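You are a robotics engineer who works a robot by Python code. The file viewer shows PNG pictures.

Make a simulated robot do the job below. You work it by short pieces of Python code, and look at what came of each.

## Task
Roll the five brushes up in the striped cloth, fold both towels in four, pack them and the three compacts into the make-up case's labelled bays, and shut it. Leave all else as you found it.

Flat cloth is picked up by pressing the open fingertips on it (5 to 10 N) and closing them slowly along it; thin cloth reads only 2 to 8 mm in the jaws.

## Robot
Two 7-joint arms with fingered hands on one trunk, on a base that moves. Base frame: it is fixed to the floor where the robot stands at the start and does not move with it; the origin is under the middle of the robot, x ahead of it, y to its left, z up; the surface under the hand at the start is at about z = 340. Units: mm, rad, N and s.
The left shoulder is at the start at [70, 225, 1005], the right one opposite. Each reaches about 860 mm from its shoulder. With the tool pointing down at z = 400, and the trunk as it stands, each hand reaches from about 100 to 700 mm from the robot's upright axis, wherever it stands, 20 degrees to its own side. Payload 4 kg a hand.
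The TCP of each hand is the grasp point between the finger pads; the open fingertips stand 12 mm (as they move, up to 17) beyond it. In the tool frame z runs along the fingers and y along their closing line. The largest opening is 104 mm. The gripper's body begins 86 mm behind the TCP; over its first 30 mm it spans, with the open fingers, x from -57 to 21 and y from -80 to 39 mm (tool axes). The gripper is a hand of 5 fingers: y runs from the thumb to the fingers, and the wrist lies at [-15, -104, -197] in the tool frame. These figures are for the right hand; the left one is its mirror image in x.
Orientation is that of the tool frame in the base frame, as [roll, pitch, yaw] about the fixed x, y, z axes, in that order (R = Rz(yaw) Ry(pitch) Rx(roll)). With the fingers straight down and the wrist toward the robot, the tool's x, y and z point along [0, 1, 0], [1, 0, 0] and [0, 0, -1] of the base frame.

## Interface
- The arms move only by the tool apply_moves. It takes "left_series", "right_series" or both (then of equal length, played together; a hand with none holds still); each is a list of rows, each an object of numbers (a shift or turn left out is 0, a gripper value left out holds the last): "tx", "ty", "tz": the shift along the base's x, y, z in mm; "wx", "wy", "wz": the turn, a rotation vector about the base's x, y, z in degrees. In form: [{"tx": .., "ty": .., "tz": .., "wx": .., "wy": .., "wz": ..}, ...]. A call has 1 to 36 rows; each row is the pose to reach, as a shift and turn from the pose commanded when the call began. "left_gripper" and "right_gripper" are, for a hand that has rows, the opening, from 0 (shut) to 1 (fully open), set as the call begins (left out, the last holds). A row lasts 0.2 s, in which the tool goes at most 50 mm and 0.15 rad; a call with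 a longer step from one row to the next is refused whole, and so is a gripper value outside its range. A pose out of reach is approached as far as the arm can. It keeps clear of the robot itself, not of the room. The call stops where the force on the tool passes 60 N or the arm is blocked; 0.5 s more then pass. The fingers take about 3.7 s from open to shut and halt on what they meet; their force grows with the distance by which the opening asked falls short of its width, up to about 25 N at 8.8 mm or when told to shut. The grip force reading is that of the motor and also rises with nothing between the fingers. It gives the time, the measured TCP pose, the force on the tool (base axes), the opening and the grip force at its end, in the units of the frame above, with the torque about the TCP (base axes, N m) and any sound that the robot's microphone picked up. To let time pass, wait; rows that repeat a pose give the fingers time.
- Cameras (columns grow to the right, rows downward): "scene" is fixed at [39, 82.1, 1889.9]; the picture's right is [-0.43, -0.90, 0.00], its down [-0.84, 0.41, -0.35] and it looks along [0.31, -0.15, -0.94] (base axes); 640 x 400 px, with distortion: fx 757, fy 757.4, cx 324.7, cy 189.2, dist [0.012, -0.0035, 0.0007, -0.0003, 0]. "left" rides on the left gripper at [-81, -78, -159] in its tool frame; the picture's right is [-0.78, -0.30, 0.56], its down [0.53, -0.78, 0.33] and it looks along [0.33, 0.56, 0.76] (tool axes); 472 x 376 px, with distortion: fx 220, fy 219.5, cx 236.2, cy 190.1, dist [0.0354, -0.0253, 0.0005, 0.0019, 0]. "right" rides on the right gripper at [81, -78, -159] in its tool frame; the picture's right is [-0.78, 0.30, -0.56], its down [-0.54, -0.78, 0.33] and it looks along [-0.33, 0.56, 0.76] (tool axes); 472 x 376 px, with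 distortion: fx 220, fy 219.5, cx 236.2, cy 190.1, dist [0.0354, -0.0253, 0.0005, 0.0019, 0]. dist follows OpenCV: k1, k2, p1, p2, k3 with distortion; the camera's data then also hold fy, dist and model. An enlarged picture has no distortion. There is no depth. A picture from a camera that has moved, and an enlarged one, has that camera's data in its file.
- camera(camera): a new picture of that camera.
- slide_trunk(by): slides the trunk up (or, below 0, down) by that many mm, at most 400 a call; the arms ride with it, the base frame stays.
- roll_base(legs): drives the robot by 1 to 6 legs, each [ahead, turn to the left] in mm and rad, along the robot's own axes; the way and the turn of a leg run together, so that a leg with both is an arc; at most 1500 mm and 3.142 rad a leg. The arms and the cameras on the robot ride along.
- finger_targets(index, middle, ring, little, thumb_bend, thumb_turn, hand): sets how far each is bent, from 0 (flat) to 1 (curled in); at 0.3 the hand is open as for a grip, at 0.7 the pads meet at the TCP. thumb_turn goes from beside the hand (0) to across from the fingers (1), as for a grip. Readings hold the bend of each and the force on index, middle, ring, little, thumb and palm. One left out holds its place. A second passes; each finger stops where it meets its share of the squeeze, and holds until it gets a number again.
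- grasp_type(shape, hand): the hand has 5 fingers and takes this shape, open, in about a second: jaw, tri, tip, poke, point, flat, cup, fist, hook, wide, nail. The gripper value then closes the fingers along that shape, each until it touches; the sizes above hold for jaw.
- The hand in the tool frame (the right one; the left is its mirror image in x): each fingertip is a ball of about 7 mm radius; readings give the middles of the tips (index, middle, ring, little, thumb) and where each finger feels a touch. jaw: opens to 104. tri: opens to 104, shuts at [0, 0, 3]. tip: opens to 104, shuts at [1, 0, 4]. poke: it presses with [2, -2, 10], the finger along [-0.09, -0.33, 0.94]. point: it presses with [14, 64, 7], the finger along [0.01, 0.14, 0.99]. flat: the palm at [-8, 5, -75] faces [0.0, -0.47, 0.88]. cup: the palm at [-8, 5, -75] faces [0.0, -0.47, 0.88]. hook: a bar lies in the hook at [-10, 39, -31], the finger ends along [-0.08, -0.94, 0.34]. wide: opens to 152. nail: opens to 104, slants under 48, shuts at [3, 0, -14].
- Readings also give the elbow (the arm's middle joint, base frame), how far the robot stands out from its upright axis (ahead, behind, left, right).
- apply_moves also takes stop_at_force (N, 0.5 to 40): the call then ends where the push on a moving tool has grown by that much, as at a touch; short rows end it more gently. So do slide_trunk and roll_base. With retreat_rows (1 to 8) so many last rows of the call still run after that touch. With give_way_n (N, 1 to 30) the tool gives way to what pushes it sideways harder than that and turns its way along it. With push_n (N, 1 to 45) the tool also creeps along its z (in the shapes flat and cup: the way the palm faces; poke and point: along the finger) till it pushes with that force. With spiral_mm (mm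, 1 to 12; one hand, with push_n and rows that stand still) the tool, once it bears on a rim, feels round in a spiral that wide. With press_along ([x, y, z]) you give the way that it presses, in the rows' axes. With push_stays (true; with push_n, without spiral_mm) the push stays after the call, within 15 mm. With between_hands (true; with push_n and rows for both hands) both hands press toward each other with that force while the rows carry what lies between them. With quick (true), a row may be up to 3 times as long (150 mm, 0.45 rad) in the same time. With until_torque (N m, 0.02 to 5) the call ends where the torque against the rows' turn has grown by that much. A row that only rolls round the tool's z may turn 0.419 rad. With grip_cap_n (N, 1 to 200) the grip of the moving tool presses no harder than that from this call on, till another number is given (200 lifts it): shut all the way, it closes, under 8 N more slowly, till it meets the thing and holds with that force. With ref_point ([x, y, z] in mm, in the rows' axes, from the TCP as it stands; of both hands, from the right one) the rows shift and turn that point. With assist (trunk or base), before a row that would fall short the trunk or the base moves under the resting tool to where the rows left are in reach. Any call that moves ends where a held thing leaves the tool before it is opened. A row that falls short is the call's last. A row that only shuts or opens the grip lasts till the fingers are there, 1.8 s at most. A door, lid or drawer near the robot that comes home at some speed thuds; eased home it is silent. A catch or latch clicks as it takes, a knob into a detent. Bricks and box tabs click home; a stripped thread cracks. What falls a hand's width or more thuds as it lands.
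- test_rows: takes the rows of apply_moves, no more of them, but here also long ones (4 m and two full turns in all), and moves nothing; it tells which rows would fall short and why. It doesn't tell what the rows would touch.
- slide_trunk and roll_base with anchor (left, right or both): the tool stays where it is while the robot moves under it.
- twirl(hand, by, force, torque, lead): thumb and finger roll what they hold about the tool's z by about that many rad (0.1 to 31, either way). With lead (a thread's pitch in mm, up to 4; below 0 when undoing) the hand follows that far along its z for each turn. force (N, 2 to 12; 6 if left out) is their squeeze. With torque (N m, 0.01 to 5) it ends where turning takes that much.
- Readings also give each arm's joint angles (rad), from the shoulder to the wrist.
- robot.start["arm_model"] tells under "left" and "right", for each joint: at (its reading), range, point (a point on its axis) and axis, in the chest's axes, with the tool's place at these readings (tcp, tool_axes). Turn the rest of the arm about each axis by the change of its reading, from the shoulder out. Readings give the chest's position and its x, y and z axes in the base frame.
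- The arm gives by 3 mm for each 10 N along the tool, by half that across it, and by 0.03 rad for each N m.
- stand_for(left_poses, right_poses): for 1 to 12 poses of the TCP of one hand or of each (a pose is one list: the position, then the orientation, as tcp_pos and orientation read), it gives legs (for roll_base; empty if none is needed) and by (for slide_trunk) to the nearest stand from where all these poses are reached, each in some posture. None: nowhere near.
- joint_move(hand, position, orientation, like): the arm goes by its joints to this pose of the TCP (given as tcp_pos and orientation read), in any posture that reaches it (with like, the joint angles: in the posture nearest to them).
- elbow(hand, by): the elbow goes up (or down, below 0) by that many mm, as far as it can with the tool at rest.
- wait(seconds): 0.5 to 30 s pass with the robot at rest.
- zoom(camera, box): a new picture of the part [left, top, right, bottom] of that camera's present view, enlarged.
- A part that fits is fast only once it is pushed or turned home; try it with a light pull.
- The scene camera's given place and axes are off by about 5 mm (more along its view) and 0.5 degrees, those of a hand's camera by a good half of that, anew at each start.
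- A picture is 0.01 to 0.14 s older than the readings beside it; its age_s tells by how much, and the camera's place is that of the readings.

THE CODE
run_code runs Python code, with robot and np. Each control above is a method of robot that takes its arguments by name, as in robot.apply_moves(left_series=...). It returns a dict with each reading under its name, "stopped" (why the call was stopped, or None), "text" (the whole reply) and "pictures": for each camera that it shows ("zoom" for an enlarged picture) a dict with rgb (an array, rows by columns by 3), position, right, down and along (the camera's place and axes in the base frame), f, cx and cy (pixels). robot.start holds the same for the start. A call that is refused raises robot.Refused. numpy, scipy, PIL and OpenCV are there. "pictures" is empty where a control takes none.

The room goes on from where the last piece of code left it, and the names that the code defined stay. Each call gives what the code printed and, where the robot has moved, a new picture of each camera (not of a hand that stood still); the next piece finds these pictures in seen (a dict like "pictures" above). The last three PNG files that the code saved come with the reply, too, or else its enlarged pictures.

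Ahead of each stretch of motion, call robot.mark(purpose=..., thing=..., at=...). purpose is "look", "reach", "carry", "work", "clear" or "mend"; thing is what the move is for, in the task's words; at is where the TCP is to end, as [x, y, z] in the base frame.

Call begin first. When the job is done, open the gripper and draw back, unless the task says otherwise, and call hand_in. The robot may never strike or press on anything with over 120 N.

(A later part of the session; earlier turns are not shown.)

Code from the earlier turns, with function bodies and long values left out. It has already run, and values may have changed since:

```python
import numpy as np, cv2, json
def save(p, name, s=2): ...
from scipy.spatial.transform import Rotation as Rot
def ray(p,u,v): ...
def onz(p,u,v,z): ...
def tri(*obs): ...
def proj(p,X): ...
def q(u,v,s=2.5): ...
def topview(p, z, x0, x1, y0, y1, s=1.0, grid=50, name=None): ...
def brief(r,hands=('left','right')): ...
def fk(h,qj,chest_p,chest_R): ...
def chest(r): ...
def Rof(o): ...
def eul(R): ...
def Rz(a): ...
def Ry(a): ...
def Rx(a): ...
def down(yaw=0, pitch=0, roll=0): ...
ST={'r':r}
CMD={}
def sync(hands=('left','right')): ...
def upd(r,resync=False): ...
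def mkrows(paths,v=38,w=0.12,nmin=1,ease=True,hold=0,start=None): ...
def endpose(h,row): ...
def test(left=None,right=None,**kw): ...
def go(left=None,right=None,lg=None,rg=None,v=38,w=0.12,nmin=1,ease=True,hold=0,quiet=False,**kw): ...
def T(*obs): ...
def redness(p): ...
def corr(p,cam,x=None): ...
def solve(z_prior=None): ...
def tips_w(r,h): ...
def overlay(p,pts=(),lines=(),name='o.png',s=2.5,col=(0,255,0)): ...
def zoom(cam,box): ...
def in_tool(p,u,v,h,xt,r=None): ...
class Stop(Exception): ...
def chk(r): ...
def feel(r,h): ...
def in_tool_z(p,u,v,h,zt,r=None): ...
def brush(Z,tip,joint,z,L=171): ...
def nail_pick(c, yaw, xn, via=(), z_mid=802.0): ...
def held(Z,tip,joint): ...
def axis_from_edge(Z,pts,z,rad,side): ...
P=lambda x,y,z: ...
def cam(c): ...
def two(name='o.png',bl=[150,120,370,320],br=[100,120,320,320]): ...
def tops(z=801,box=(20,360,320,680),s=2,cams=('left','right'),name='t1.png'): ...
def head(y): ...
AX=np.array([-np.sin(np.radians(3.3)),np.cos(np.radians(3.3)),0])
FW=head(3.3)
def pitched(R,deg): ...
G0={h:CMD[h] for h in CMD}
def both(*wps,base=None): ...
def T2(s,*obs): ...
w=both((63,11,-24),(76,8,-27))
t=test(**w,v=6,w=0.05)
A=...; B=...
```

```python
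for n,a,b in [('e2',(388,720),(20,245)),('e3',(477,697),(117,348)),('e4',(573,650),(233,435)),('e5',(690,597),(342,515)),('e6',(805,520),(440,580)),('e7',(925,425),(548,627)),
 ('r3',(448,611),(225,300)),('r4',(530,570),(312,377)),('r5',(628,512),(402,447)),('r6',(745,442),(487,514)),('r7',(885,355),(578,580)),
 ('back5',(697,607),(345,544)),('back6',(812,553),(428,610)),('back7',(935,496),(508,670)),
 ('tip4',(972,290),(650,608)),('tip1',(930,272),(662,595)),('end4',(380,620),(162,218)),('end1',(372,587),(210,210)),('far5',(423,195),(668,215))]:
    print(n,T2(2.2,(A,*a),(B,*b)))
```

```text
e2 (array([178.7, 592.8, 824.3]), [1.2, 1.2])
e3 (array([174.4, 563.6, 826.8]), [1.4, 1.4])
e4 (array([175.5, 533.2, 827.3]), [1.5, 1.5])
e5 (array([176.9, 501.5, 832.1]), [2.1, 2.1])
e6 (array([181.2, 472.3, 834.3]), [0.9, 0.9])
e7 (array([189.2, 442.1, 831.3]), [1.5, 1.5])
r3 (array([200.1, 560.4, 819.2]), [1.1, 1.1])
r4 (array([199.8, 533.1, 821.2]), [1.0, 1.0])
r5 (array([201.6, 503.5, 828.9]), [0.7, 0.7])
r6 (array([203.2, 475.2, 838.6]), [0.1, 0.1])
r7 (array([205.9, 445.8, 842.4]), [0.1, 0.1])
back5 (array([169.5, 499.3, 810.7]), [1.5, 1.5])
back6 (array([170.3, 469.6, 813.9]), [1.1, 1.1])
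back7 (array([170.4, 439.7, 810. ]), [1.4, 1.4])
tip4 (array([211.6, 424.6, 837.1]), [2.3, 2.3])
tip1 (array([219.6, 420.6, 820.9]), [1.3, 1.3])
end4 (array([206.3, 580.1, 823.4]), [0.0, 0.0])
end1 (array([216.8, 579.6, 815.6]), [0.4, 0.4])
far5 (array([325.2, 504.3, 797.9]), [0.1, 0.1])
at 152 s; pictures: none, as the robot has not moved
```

```python
robot.mark(purpose='mend',thing='striped cloth: draw its edge to the table edge to undo the hem',at=(G0['left'][0]+FW*-46+[0,0,-16]).tolist())
w=both((50,11,-18),(22,6,-7),(-5,-6,0),(-25,-12,0),(-46,-14,0))
t=test(**w,v=9,w=0.07)
if 'short' not in t['text']:
    r=go(**w,v=9,w=0.07); print(r['right_joint angles'])
    A=zoom('left',[190,0,472,280]);B=zoom('right',[0,0,300,280]);save(A,'a.png',2.2);save(B,'b.png',2.2)
    tops(box=(0,340,320,680));
```

```text
16 rows: every row is in reach
left fingertips at the last pose, as now bent (base frame): [[82.0, 593.0, 812.0], [83.0, 611.0, 814.0], [78.0, 626.0, 816.0], [79.0, 642.0, 828.0], [69.0, 598.0, 816.0]]
right fingertips at the last pose, as now bent (base frame): [[99.0, 396.0, 814.0], [96.0, 378.0, 814.0], [96.0, 361.0, 818.0], [101.0, 346.0, 830.0], [87.0, 389.0, 816.0]]
t 155.5 stopped: None | base [-129.6, 179.5, 0.505] chest [-130.4, 179.4, 1329.9]
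  left pos [75.5, 598.9, 816.4] ori [-3.138, 0.002, 1.637] F [2.4, -0.9, 0.5] w 7.7 gf 14.5 elbow [-229.0, 719.0, 1224.0]
  right pos [86.7, 387.7, 817.7] ori [-3.142, 0.002, 1.744] F [1.3, -1.6, 1.2] w 0.0 gf 14.3 elbow [45.0, 50.0, 1001.0]
[0.047, -0.026, -1.257, 1.641, -0.613, -1.67, 1.52]
at 156 s; pictures: scene, right, left, a.png, b.png, t1.png
```

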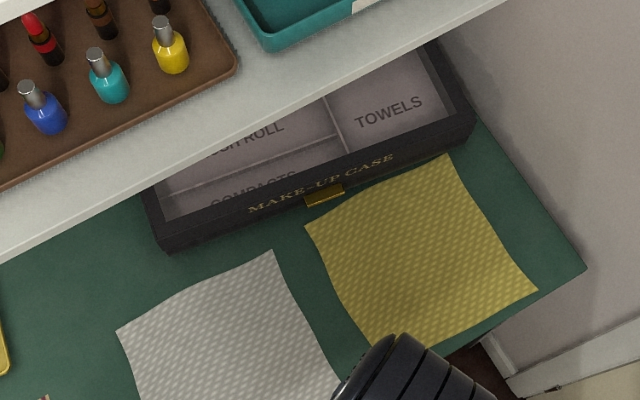

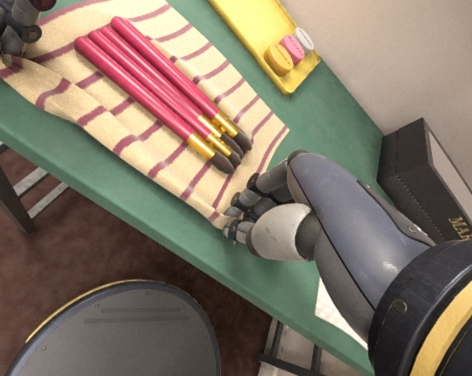

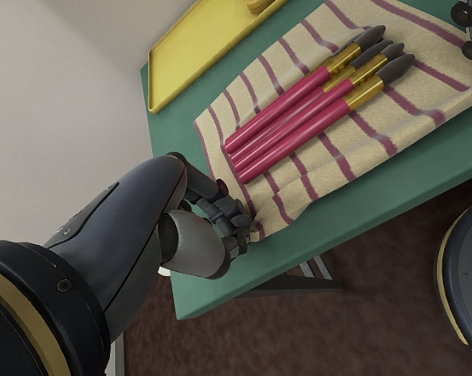

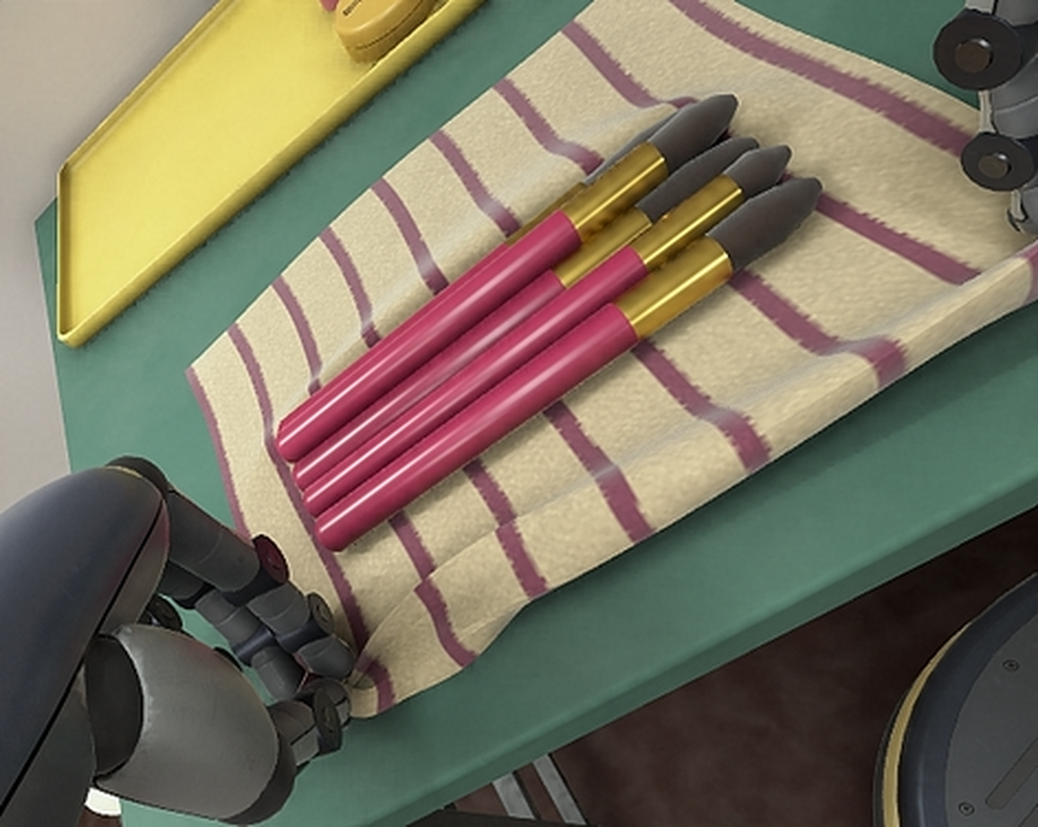

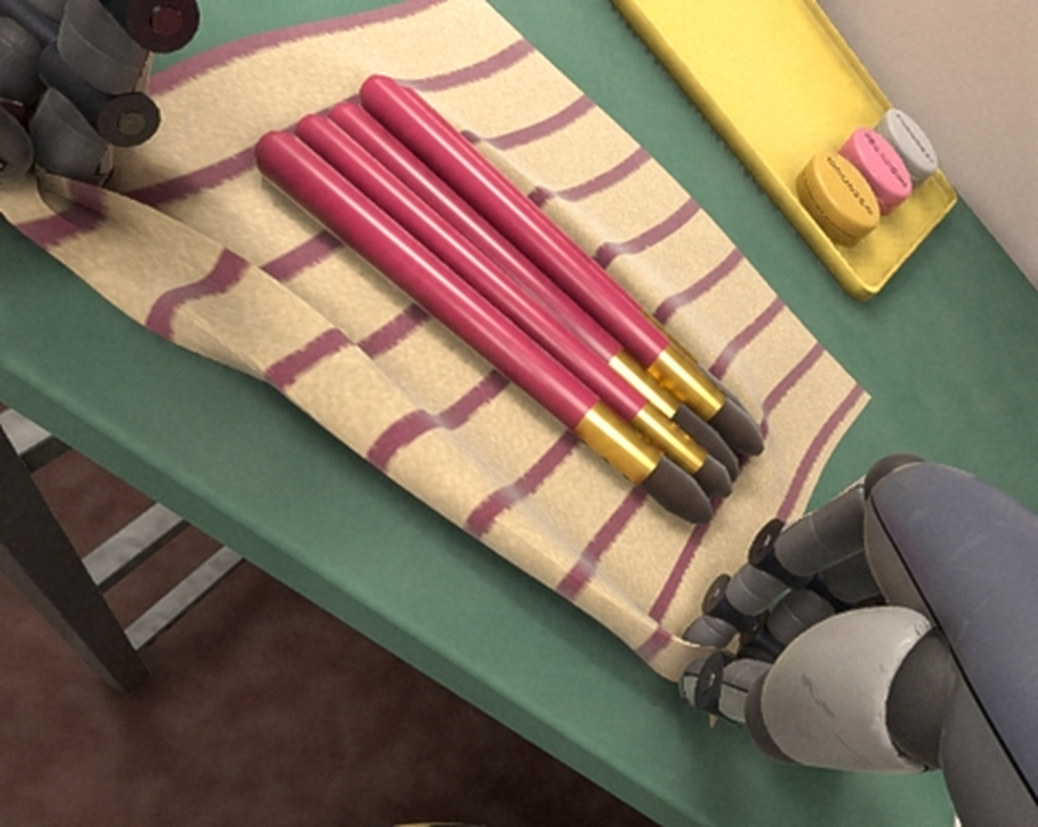

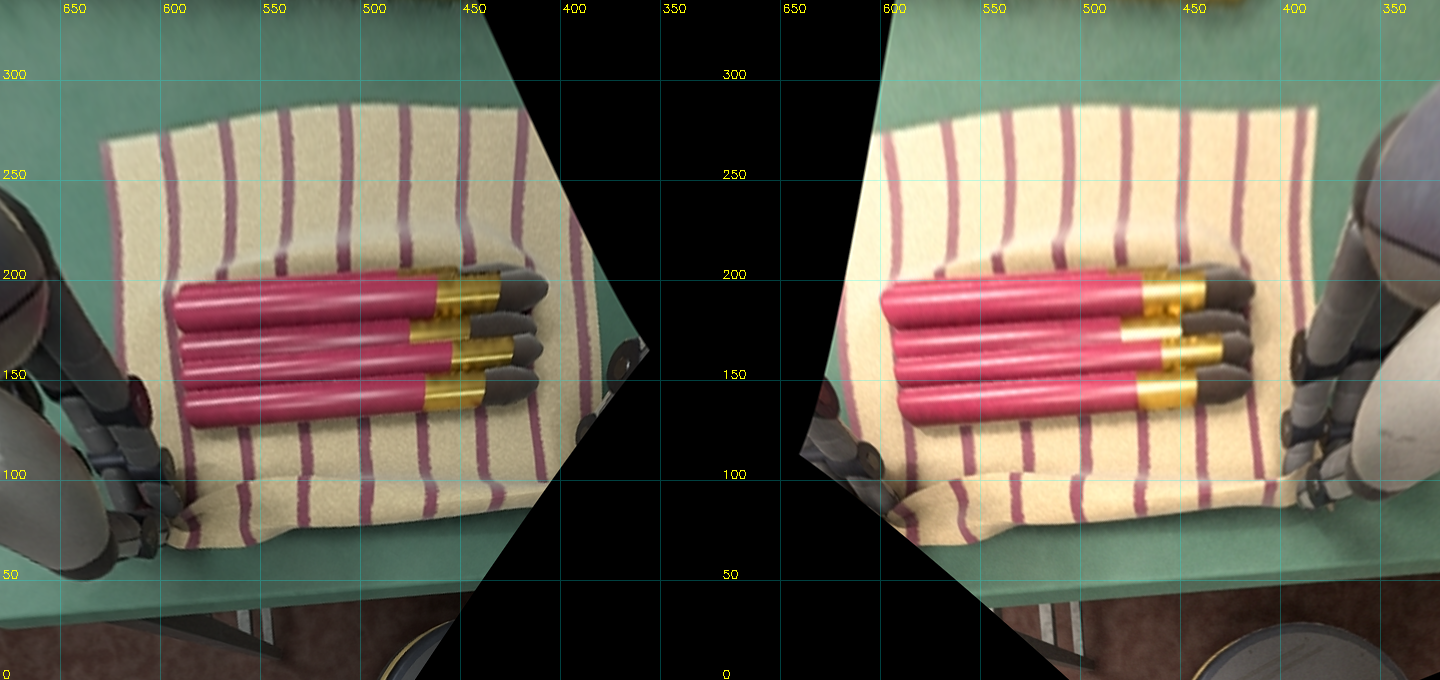

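```python
w=both((-60,-7,0),(-85,-6,0))
t=test(**w,v=7,w=0.07)
if 'short' not in t['text']:
    r=go(**w,v=7,w=0.07); print(r['right_joint angles'])
    A=zoom('left',[190,0,472,280]);B=zoom('right',[0,0,300,280]);save(A,'a.png',2.2);save(B,'b.png',2.2)
    tops(box=(-20,320,320,680));
```

```text
8 rows: every row is in reach
left fingertips at the last pose, as now bent (base frame): [[44.0, 591.0, 820.0], [44.0, 608.0, 822.0], [39.0, 624.0, 824.0], [40.0, 640.0, 836.0], [31.0, 595.0, 824.0]]
right fingertips at the last pose, as now bent (base frame): [[60.0, 394.0, 822.0], [57.0, 376.0, 822.0], [57.0, 359.0, 826.0], [62.0, 344.0, 838.0], [48.0, 386.0, 824.0]]
t 157.4 stopped: None | base [-129.6, 179.5, 0.505] chest [-130.3, 179.5, 1329.8]
  left pos [36.3, 596.6, 824.1] ori [-3.138, 0.002, 1.637] F [3.0, -1.0, 0.1] w 7.7 gf 13.6 elbow [-260.0, 717.0, 1239.0]
  right pos [48.2, 385.2, 825.5] ori [3.14, 0.0, 1.745] F [2.3, 0.9, 0.7] w 0.0 gf 13.8 elbow [68.0, 67.0, 1004.0]
[0.147, -0.033, -1.463, 1.646, -0.506, -1.812, 1.686]
at 158 s; pictures: scene, right, left, a.png, b.png, t1.png
```

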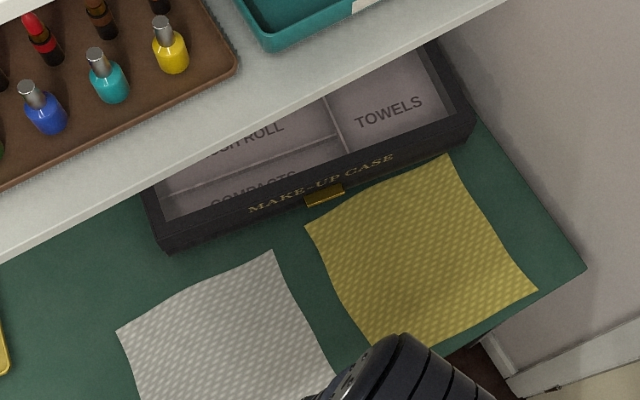

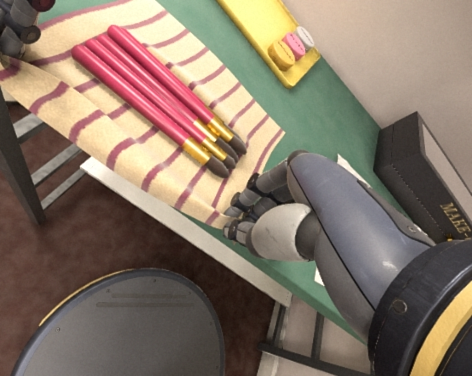

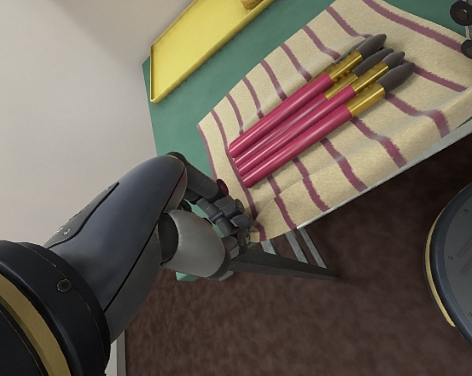

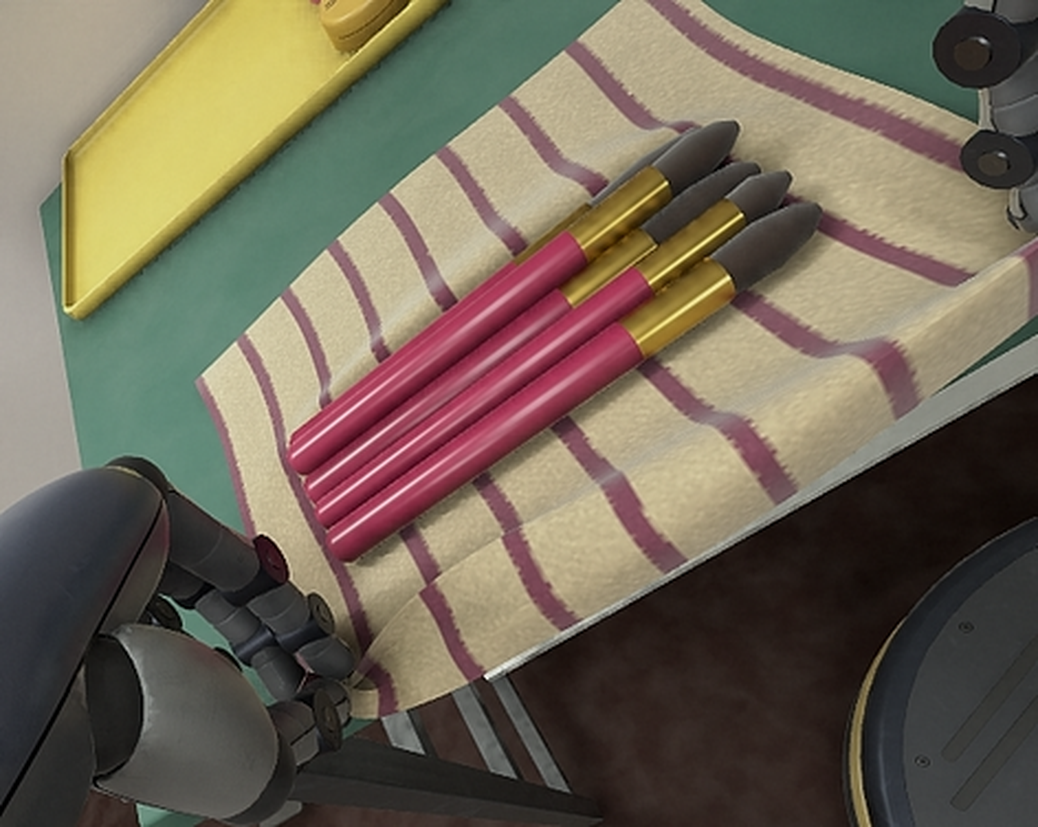

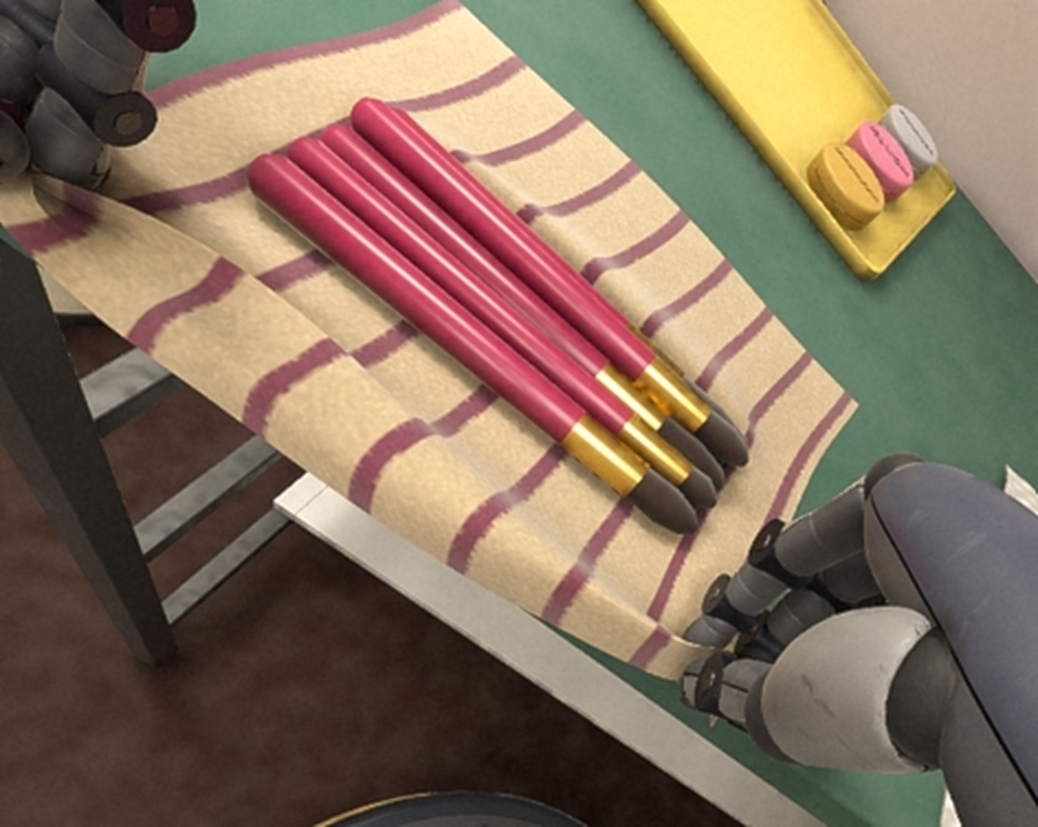

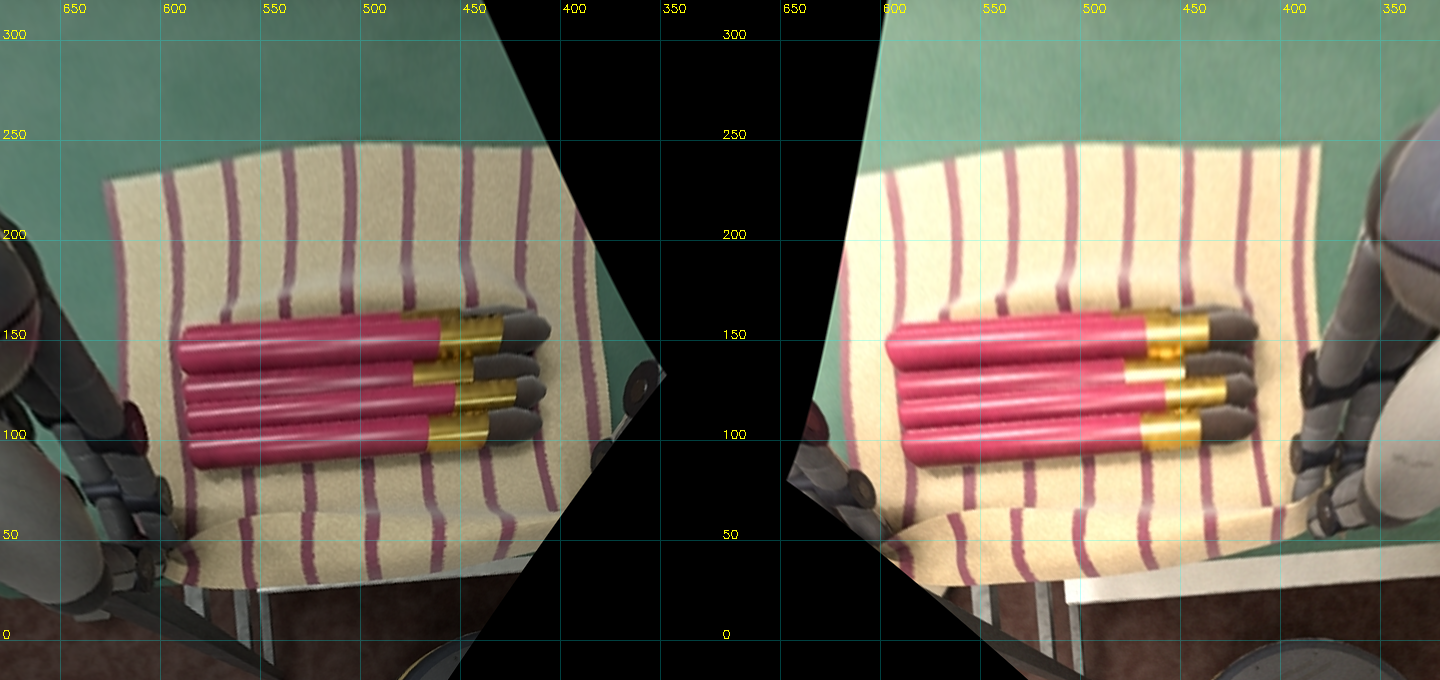

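```python
for n,a,b in [('e2',(388,716),(25,250)),('e3',(473,680),(140,347)),('e4',(566,627),(252,428)),('e5',(672,570),(360,507)),('e6',(787,500),(455,567)),('e7',(905,413),(550,620)),
 ('r3',(427,590),(230,263)),('r4',(512,538),(335,346)),('r5',(605,470),(425,425)),('r6',(722,415),(510,495)),('r7',(880,350),(585,565)),
 ('tip3',(815,212),(693,524)),('end3',(338,548),(262,170)),('tip4',(735,128),(742,460)),('end4',(300,460),(362,110))]:
    print(n,T2(2.2,(A,*a),(B,*b)))
Lp,Rp_=cam('left'),cam('right')
print('table edge',[onz(B,*q(u,v,2.2),799.7) for u,v in [(600,640),(820,778),(870,812)]],[onz(A,*q(u,v,2.2),799.7) for u,v in [(1030,322),(140,812)]])
```

```text
e2 (array([ 28.8, 586.3, 798.5]), [0.9, 0.9])
e3 (array([ 28.3, 556.1, 797.1]), [1.1, 1.1])
e4 (array([ 29. , 524.1, 801.2]), [0.8, 0.8])
e5 (array([ 31.5, 492.9, 799.2]), [0.9, 0.9])
e6 (array([ 32.5, 463.1, 806.3]), [1.0, 1.0])
e7 (array([ 38.9, 433.2, 806.1]), [0.8, 0.8])
r3 (array([ 51.6, 552.8, 818.8]), [0.8, 0.8])
r4 (array([ 54.1, 524.2, 817.5]), [1.0, 1.0])
r5 (array([ 55.7, 494.6, 818.6]), [1.0, 1.0])
r6 (array([ 53.8, 465.6, 820.7]), [0.5, 0.5])
r7 (array([ 44.3, 438.2, 832.2]), [1.8, 1.8])
tip3 (array([ 98.5, 416.5, 813.1]), [0.8, 0.8])
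end3 (array([ 89.7, 580.7, 806.7]), [0.5, 0.5])
tip4 (array([132.3, 417. , 821.1]), [0.0, 0.0])
end4 (array([122.8, 578.1, 820.5]), [0.2, 0.2])
table edge [array([ 48.5, 416. , 799.7]), array([ 63.4, 318.2, 799.7]), array([ 66.6, 291.2, 799.7])] [array([ 46.9, 401.3, 799.7]), array([ 35.1, 699.1, 799.7])]
at 158 s; pictures: none, as the robot has not moved
```

```python
robot.mark(purpose='reach',thing="striped cloth's edge, from below",at=[25,497,808])
p=CMD['left'][0]
r=go(left=[(p+[-6,5,1],None)],lg=0.3,nmin=4,ease=False,quiet=True); print(r['stopped'])
pl=[(p+[-14,10,18],down(4,5)),([5,560,835],down(4,30)),([10,500,812],down(3.3,55))]
t=test(left=pl,v=25)
if 'short' not in t['text']:
    r=go(left=pl,lg=0.44,v=25); print(r['left_joint angles'],tips_w(r,'left'))
    A=zoom('left',[150,40,472,300]);B=zoom('right',[0,0,300,280]);save(A,'a.png',2.2);save(B,'b.png',2.2)
```

```text
None
10 rows: every row is in reach
left fingertips at the last pose, as now bent (base frame): [[26.0, 495.0, 828.0], [25.0, 512.0, 829.0], [21.0, 528.0, 831.0], [12.0, 543.0, 839.0], [-1.0, 500.0, 791.0]]
t 161.6 stopped: None | base [-129.6, 179.5, 0.505] chest [-130.5, 179.3, 1330.1]
  left pos [10.0, 500.3, 812.1] ori [2.182, -0.004, 1.629] F [2.8, -3.8, -0.7] w 44.7 gf 0.1 elbow [-279.0, 636.0, 1112.0]
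[0.101, 0.906, -1.679, 1.48, -1.902, -1.388, 2.608] [[ 30.9 495.6 834.8]
 [ 29.8 511.7 834.7]
 [ 24.9 528.2 836.4]
 [ 16.2 542.5 846.2]
 [ -5.7 499.3 785.4]]
at 162 s; pictures: scene, left, a.png, b.png
```

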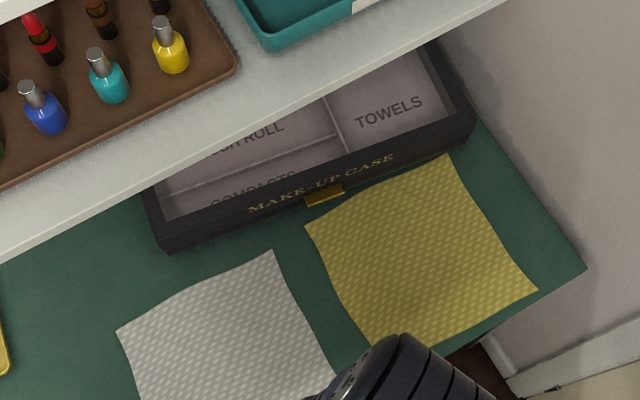

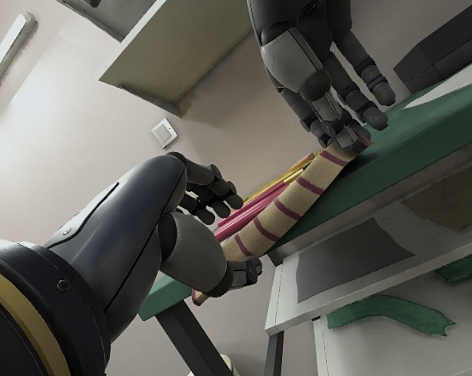

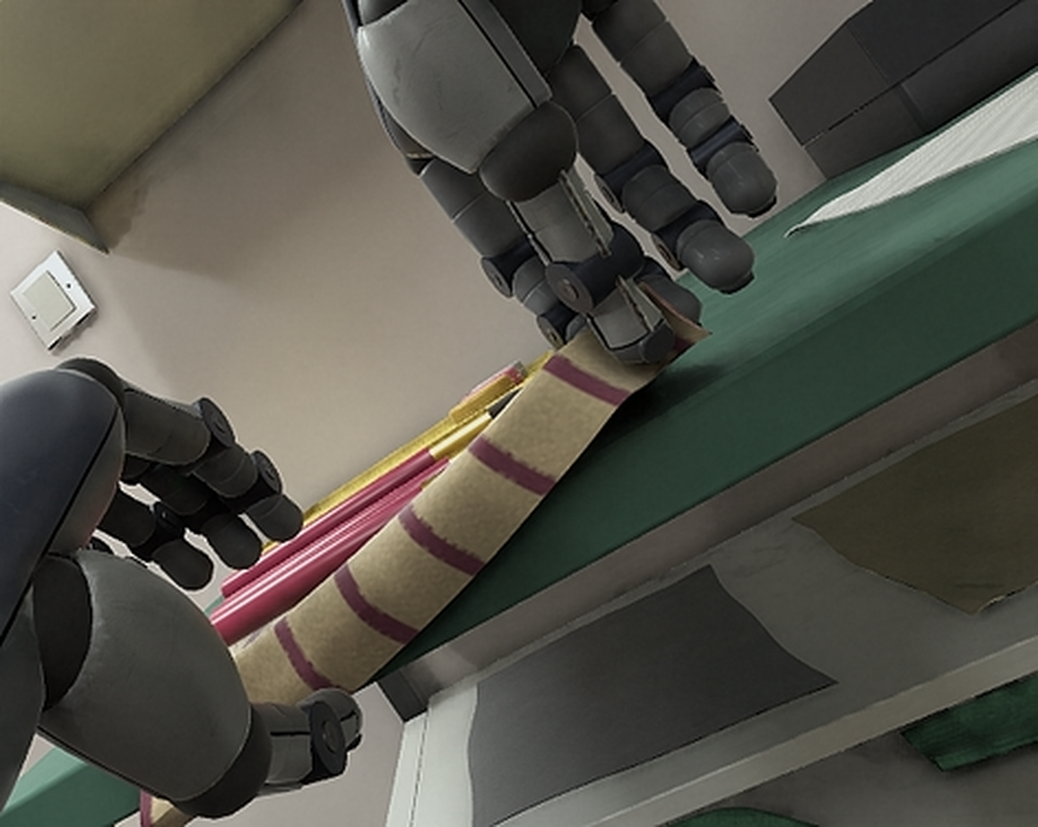

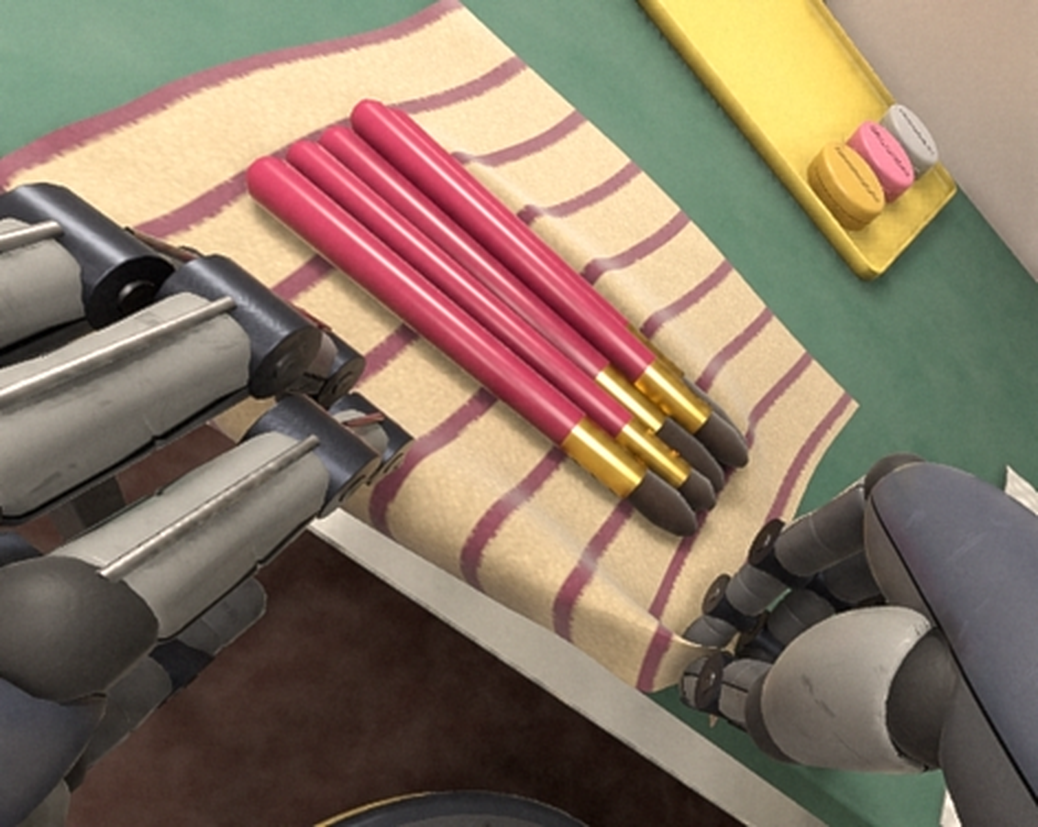

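```python
for n,a,b in [('e8',(625,400),(645,690)),('e7',(548,490),(563,638)),('e6',(478,570),(475,588)),('e5',(410,638),(385,530))]:
    print(n,T2(2.2,(A,*a),(B,*b)))
def on_x(p,u,v,x0=48,y0=500,k=-0.08):
    o,d=ray(p,u,v);n=np.array([1,-k,0]);t=(np.array([x0,y0,0])-o)@n/(d@n);return o+t*d
print('table face',[on_x(A,*q(u,v,2.2)) for u,v in [(1030,168),(760,338),(1030,322),(400,670)]])
print('table top edge by z', [onz(A,*q(u,v,2.2),799.7) for u,v in [(1030,168),(760,338)]])
```

```text
e8 (array([ 40.4, 397. , 809.1]), [0.3, 0.3])
e7 (array([ 41.1, 425.8, 798.7]), [0.1, 0.1])
e6 (array([ 39.8, 455.3, 788.8]), [0.6, 0.6])
e5 (array([ 39.8, 486.1, 780.5]), [1.6, 1.6])
table face [array([ 64.3, 295.7, 802.9]), array([ 59.1, 360.7, 801.8]), array([ 63. , 312.5, 770.9]), array([ 48.2, 496.9, 770.5])]
table top edge by z [array([ 84.2, 286.1, 799.7]), array([ 71.7, 358.1, 799.7])]
at 162 s; pictures: none, as the robot has not moved
```

```python
R55=down(3.3,55)
def at_tip(h,i,X,R,tip=None):
    t=np.array(ST['r'][h+'_fingertips'][i]) if tip is None else np.array(tip)
    return (np.array(X,float)-R@t,R)
ft=[2.5,29.5,3.8]
r=chk(go(left=[at_tip('left',0,[38,500,815],R55,ft),at_tip('left',0,[55,500,816],R55,ft),at_tip('left',0,[56,500,807.5],R55,ft)],v=10,quiet=True)); print(r['left_contact_force'],tips_w(r,'left')[[0,1,4]])
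pr=CMD['right'][0]
r=chk(go(left=[at_tip('left',0,[78,501.3,807.5],R55,ft)],right=[(pr+FW*20+[0,0,-3],None)],v=5)); print(tips_w(r,'left')[[0,1,4]])
A=zoom('left',[150,40,472,300]);B=zoom('right',[0,0,300,280]);save(A,'a.png',2.2);save(B,'b.png',2.2)
```

```text
[4.9, -4.6, 5.4] [[ 57.9 490.7 809.6]
 [ 56.8 508.8 810.4]
 [ 21.5 494.6 760.1]]
t 165.0 stopped: None | base [-129.6, 179.5, 0.505] chest [-130.6, 179.5, 1330.0]
  left pos [57.7, 498.4, 785.0] ori [2.185, -0.004, 1.631] F [1.4, -1.1, 0.5] w 45.8 gf 0.1 elbow [-252.0, 620.0, 1086.0]
  right pos [68.0, 386.8, 823.3] ori [-3.142, 0.0, 1.744] F [-0.3, -1.9, 1.5] w 0.0 gf 13.8 elbow [78.0, 64.0, 1005.0]
[[ 78.6 493.8 807.6]
 [ 78.2 510.8 807.4]
 [ 42.  497.4 758.3]]
at 165 s; pictures: scene, right, left, a.png, b.png
```

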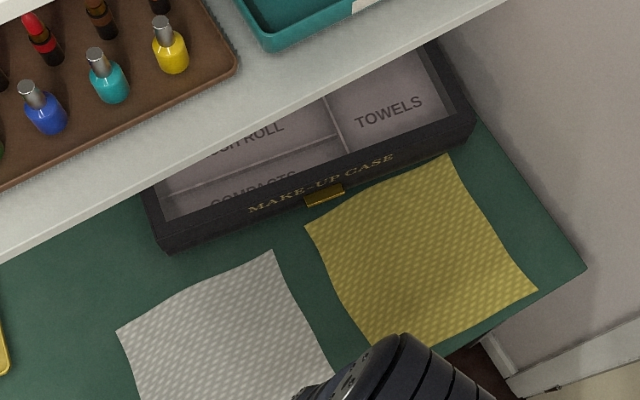

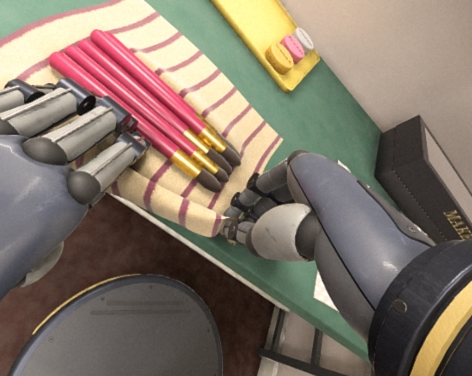

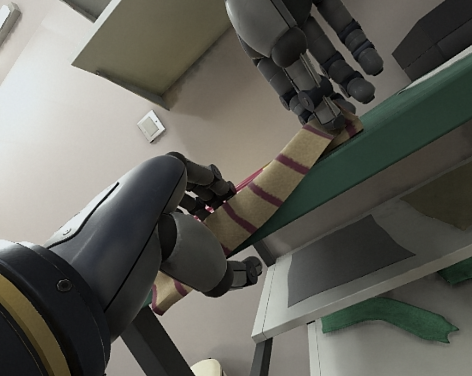

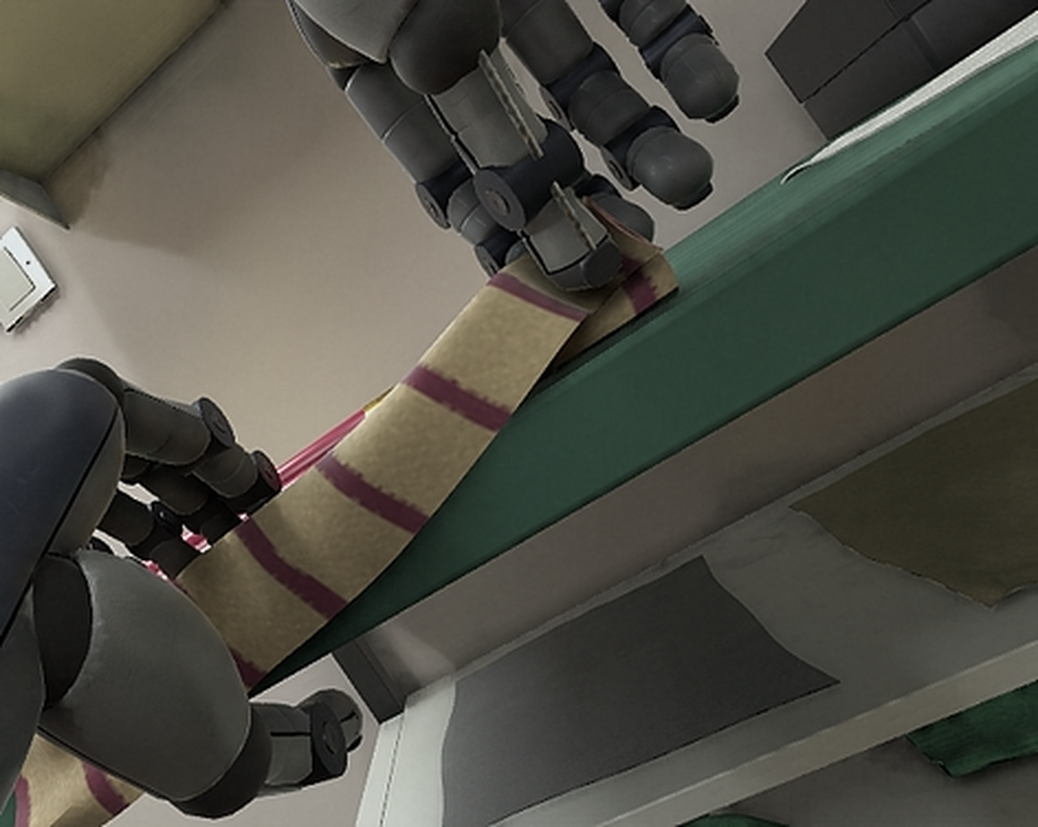

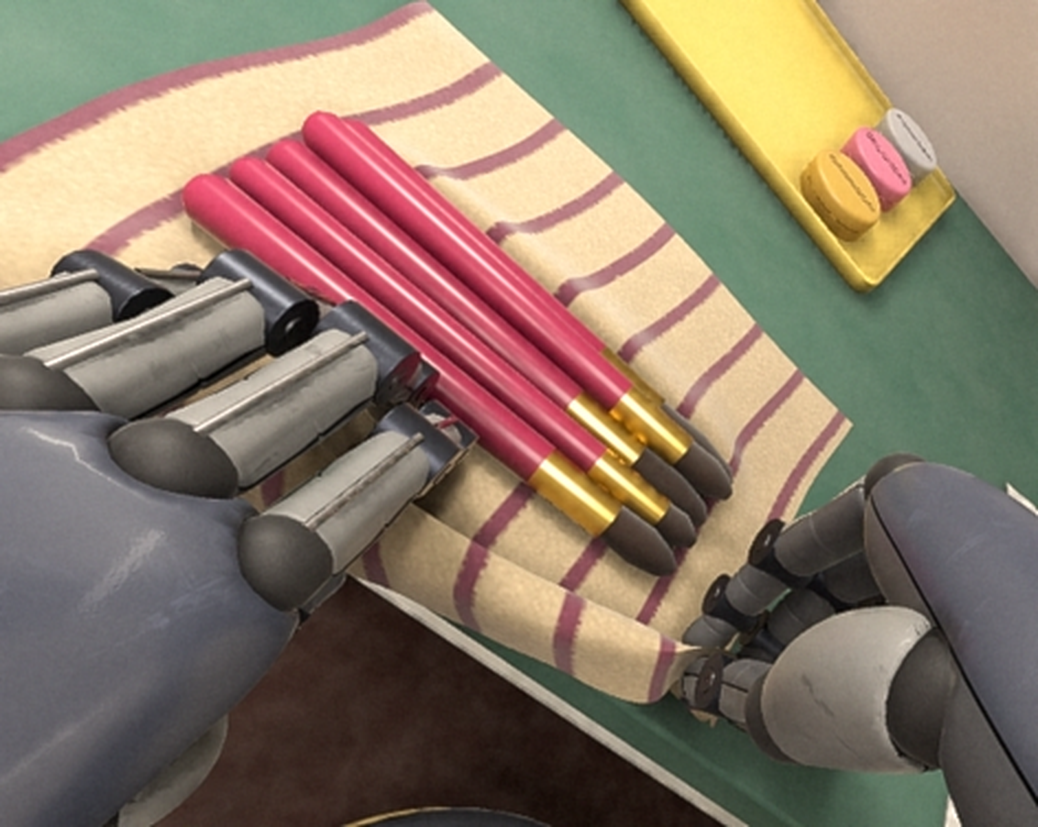

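```python
robot.mark(purpose='clear',thing="striped cloth's right corner",at=[215,320,860])
pr=CMD['right'][0]
r=go(right=[(pr+[-3,-3,0],None)],rg=0.28,nmin=5,ease=False,quiet=True); print(r['stopped'])
prr=[(pr+[-3,-15,25],None),([140,335,870],down(35,12)),([215,320,860],down(60,30))]
t=test(right=prr,v=28)
if 'short' not in t['text']:
    r=go(right=prr,v=28); print(r['right_joint angles'])
    A=zoom('left',[150,40,472,300]);B=zoom('right',[0,0,300,280]);save(A,'a.png',2.2);save(B,'b.png',2.2)
```

```text
None
12 rows: every row is in reach
right fingertips at the last pose, as now bent (base frame): [[221.0, 341.0, 868.0], [235.0, 332.0, 867.0], [249.0, 323.0, 871.0], [259.0, 312.0, 882.0], [206.0, 304.0, 846.0]]
t 169.7 stopped: None | base [-129.6, 179.5, 0.505] chest [-130.4, 179.2, 1330.0]
  right pos [215.4, 320.3, 859.7] ori [2.62, -0.003, 2.62] F [-1.2, -2.1, 2.8] w 28.4 gf 0.0 elbow [242.0, -114.0, 1104.0]
[0.478, 0.754, -1.669, 1.969, -0.897, -0.867, 1.71]
at 170 s; pictures: scene, right, a.png, b.png
```

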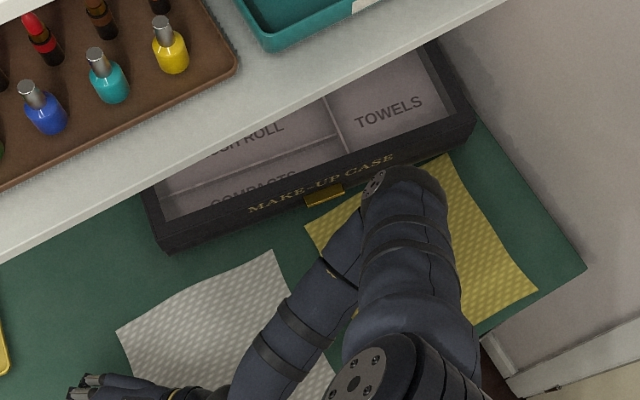

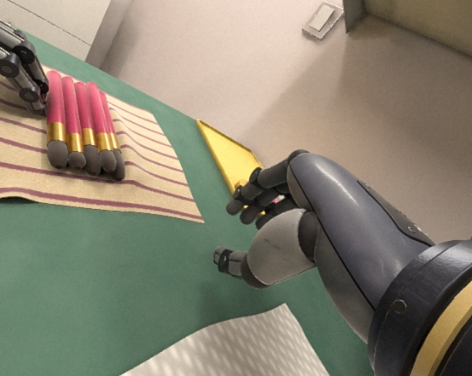

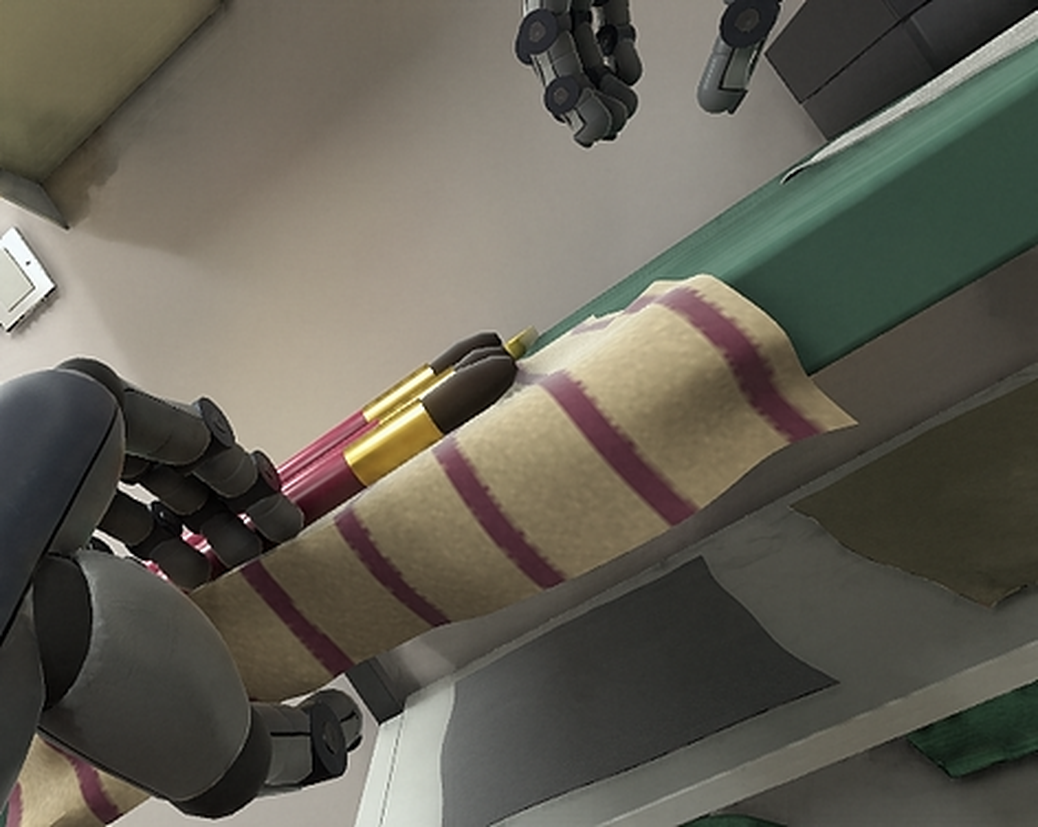

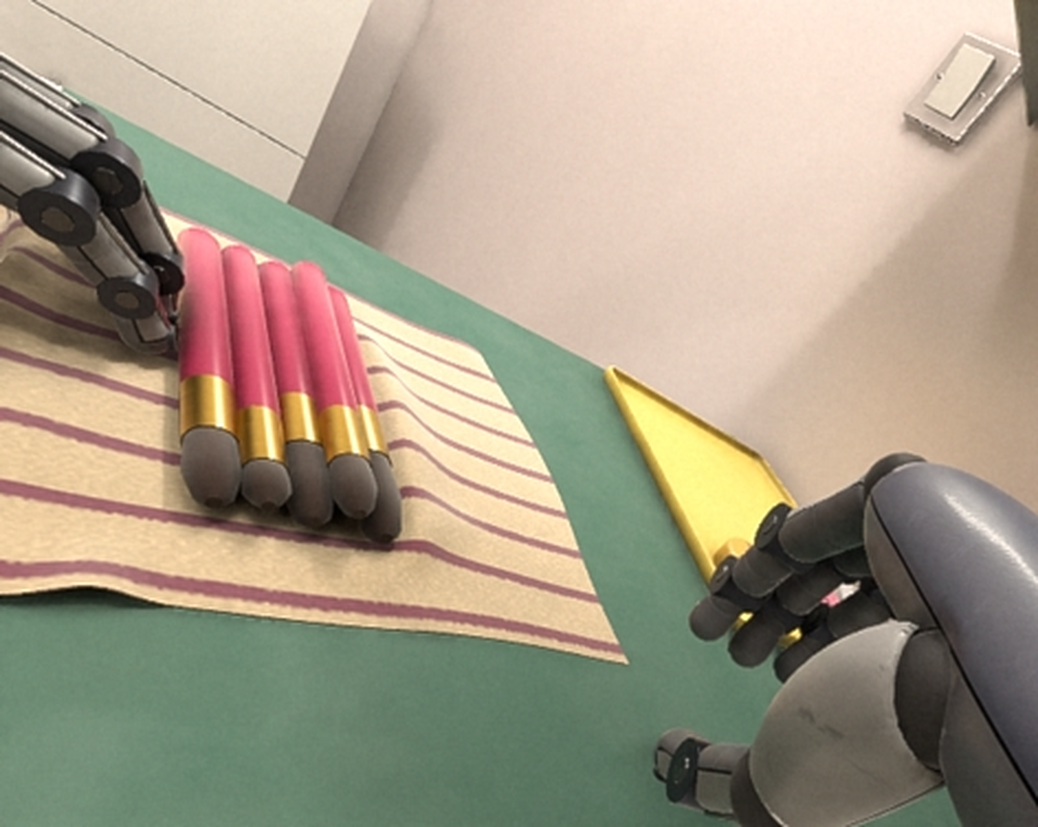

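```python
def on_y(p,u,v,y):
    o,d=ray(p,u,v);return o+d*(y-o[1])/d[1]
for n,e,t_,y in [(5,(343,672),(250,565),488),(6,(437,626),(343,512),458),(7,(550,585),(446,448),428),(8,(683,521),(556,378),398),(9,(805,438),(680,292),368)]:
    print(n,'edge',on_y(A,*q(*e,2.2),y),'top',on_y(A,*q(*t_,2.2),y+2))
print([onz(B,*q(u,v,2.2),z_) for u,v,z_ in [(212,500,808),(267,503,807),(310,520,808),(353,512,818),(385,535,808),(628,663,801)]])
```

```text
5 edge [ 49.  488.  765.6] top [ 43.9 490.  802.6]
6 edge [ 44.8 458.  765.9] top [ 41.5 460.  801.3]
7 edge [ 30.2 428.  766.9] top [ 33.  430.  801.5]
8 edge [199.3 398.  710.7] top [-438.1  400.   839.6]
9 edge [ 80.8 368.  753.7] top [ 91.6 370.  798. ]
[array([101.1, 413.5, 808. ]), array([114.9, 419.4, 807. ]), array([126.4, 415. , 808. ]), array([135.2, 411.8, 818. ]), array([149.6, 416.5, 808. ]), array([249.6, 378.9, 801. ])]
at 170 s; pictures: none, as the robot has not moved
```

```python
robot.mark(purpose='work',thing='striped cloth: slide it so its edge stands out level',at=[77,499,783])
p=CMD['left'][0]
r=chk(go(left=[(p+[-1,0,-2.3],None)],hold=1,quiet=True)); print(r['left_contact_force'],tips_w(r,'left')[[0,1,4]])
r=chk(go(left=[(p+FW*19+[0,0,-2.3],None)],v=4,ease=False)); print(tips_w(r,'left')[[0,1,4]]); feel(r,'left')
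A=zoom('left',[150,40,472,300]);B=zoom('right',[0,0,300,280]);save(A,'a.png',2.2);save(B,'b.png',2.2)
```

```text
[2.8, -2.9, 3.0] [[ 78.5 493.4 807.2]
 [ 77.5 511.  806.9]
 [ 41.2 497.3 757. ]]
t 172.1 stopped: None | base [-129.6, 179.5, 0.505] chest [-130.8, 178.8, 1330.0]
  left pos [76.2, 499.0, 784.7] ori [2.18, -0.004, 1.631] F [0.1, -3.7, 3.7] w 45.5 gf 0.1 elbow [-243.0, 619.0, 1082.0]
[[ 96.6 493.8 806.1]
 [ 95.8 511.1 806.8]
 [ 60.6 498.  757.9]]
  forces [0.4, 0.1, 0.1, 0.0, 0.1, 0.0] touch [[-6.1, 32.8, 8.8], None, None, None, None] w 45.5 gf 0.1
at 172 s; pictures: scene, left, a.png, b.png
```

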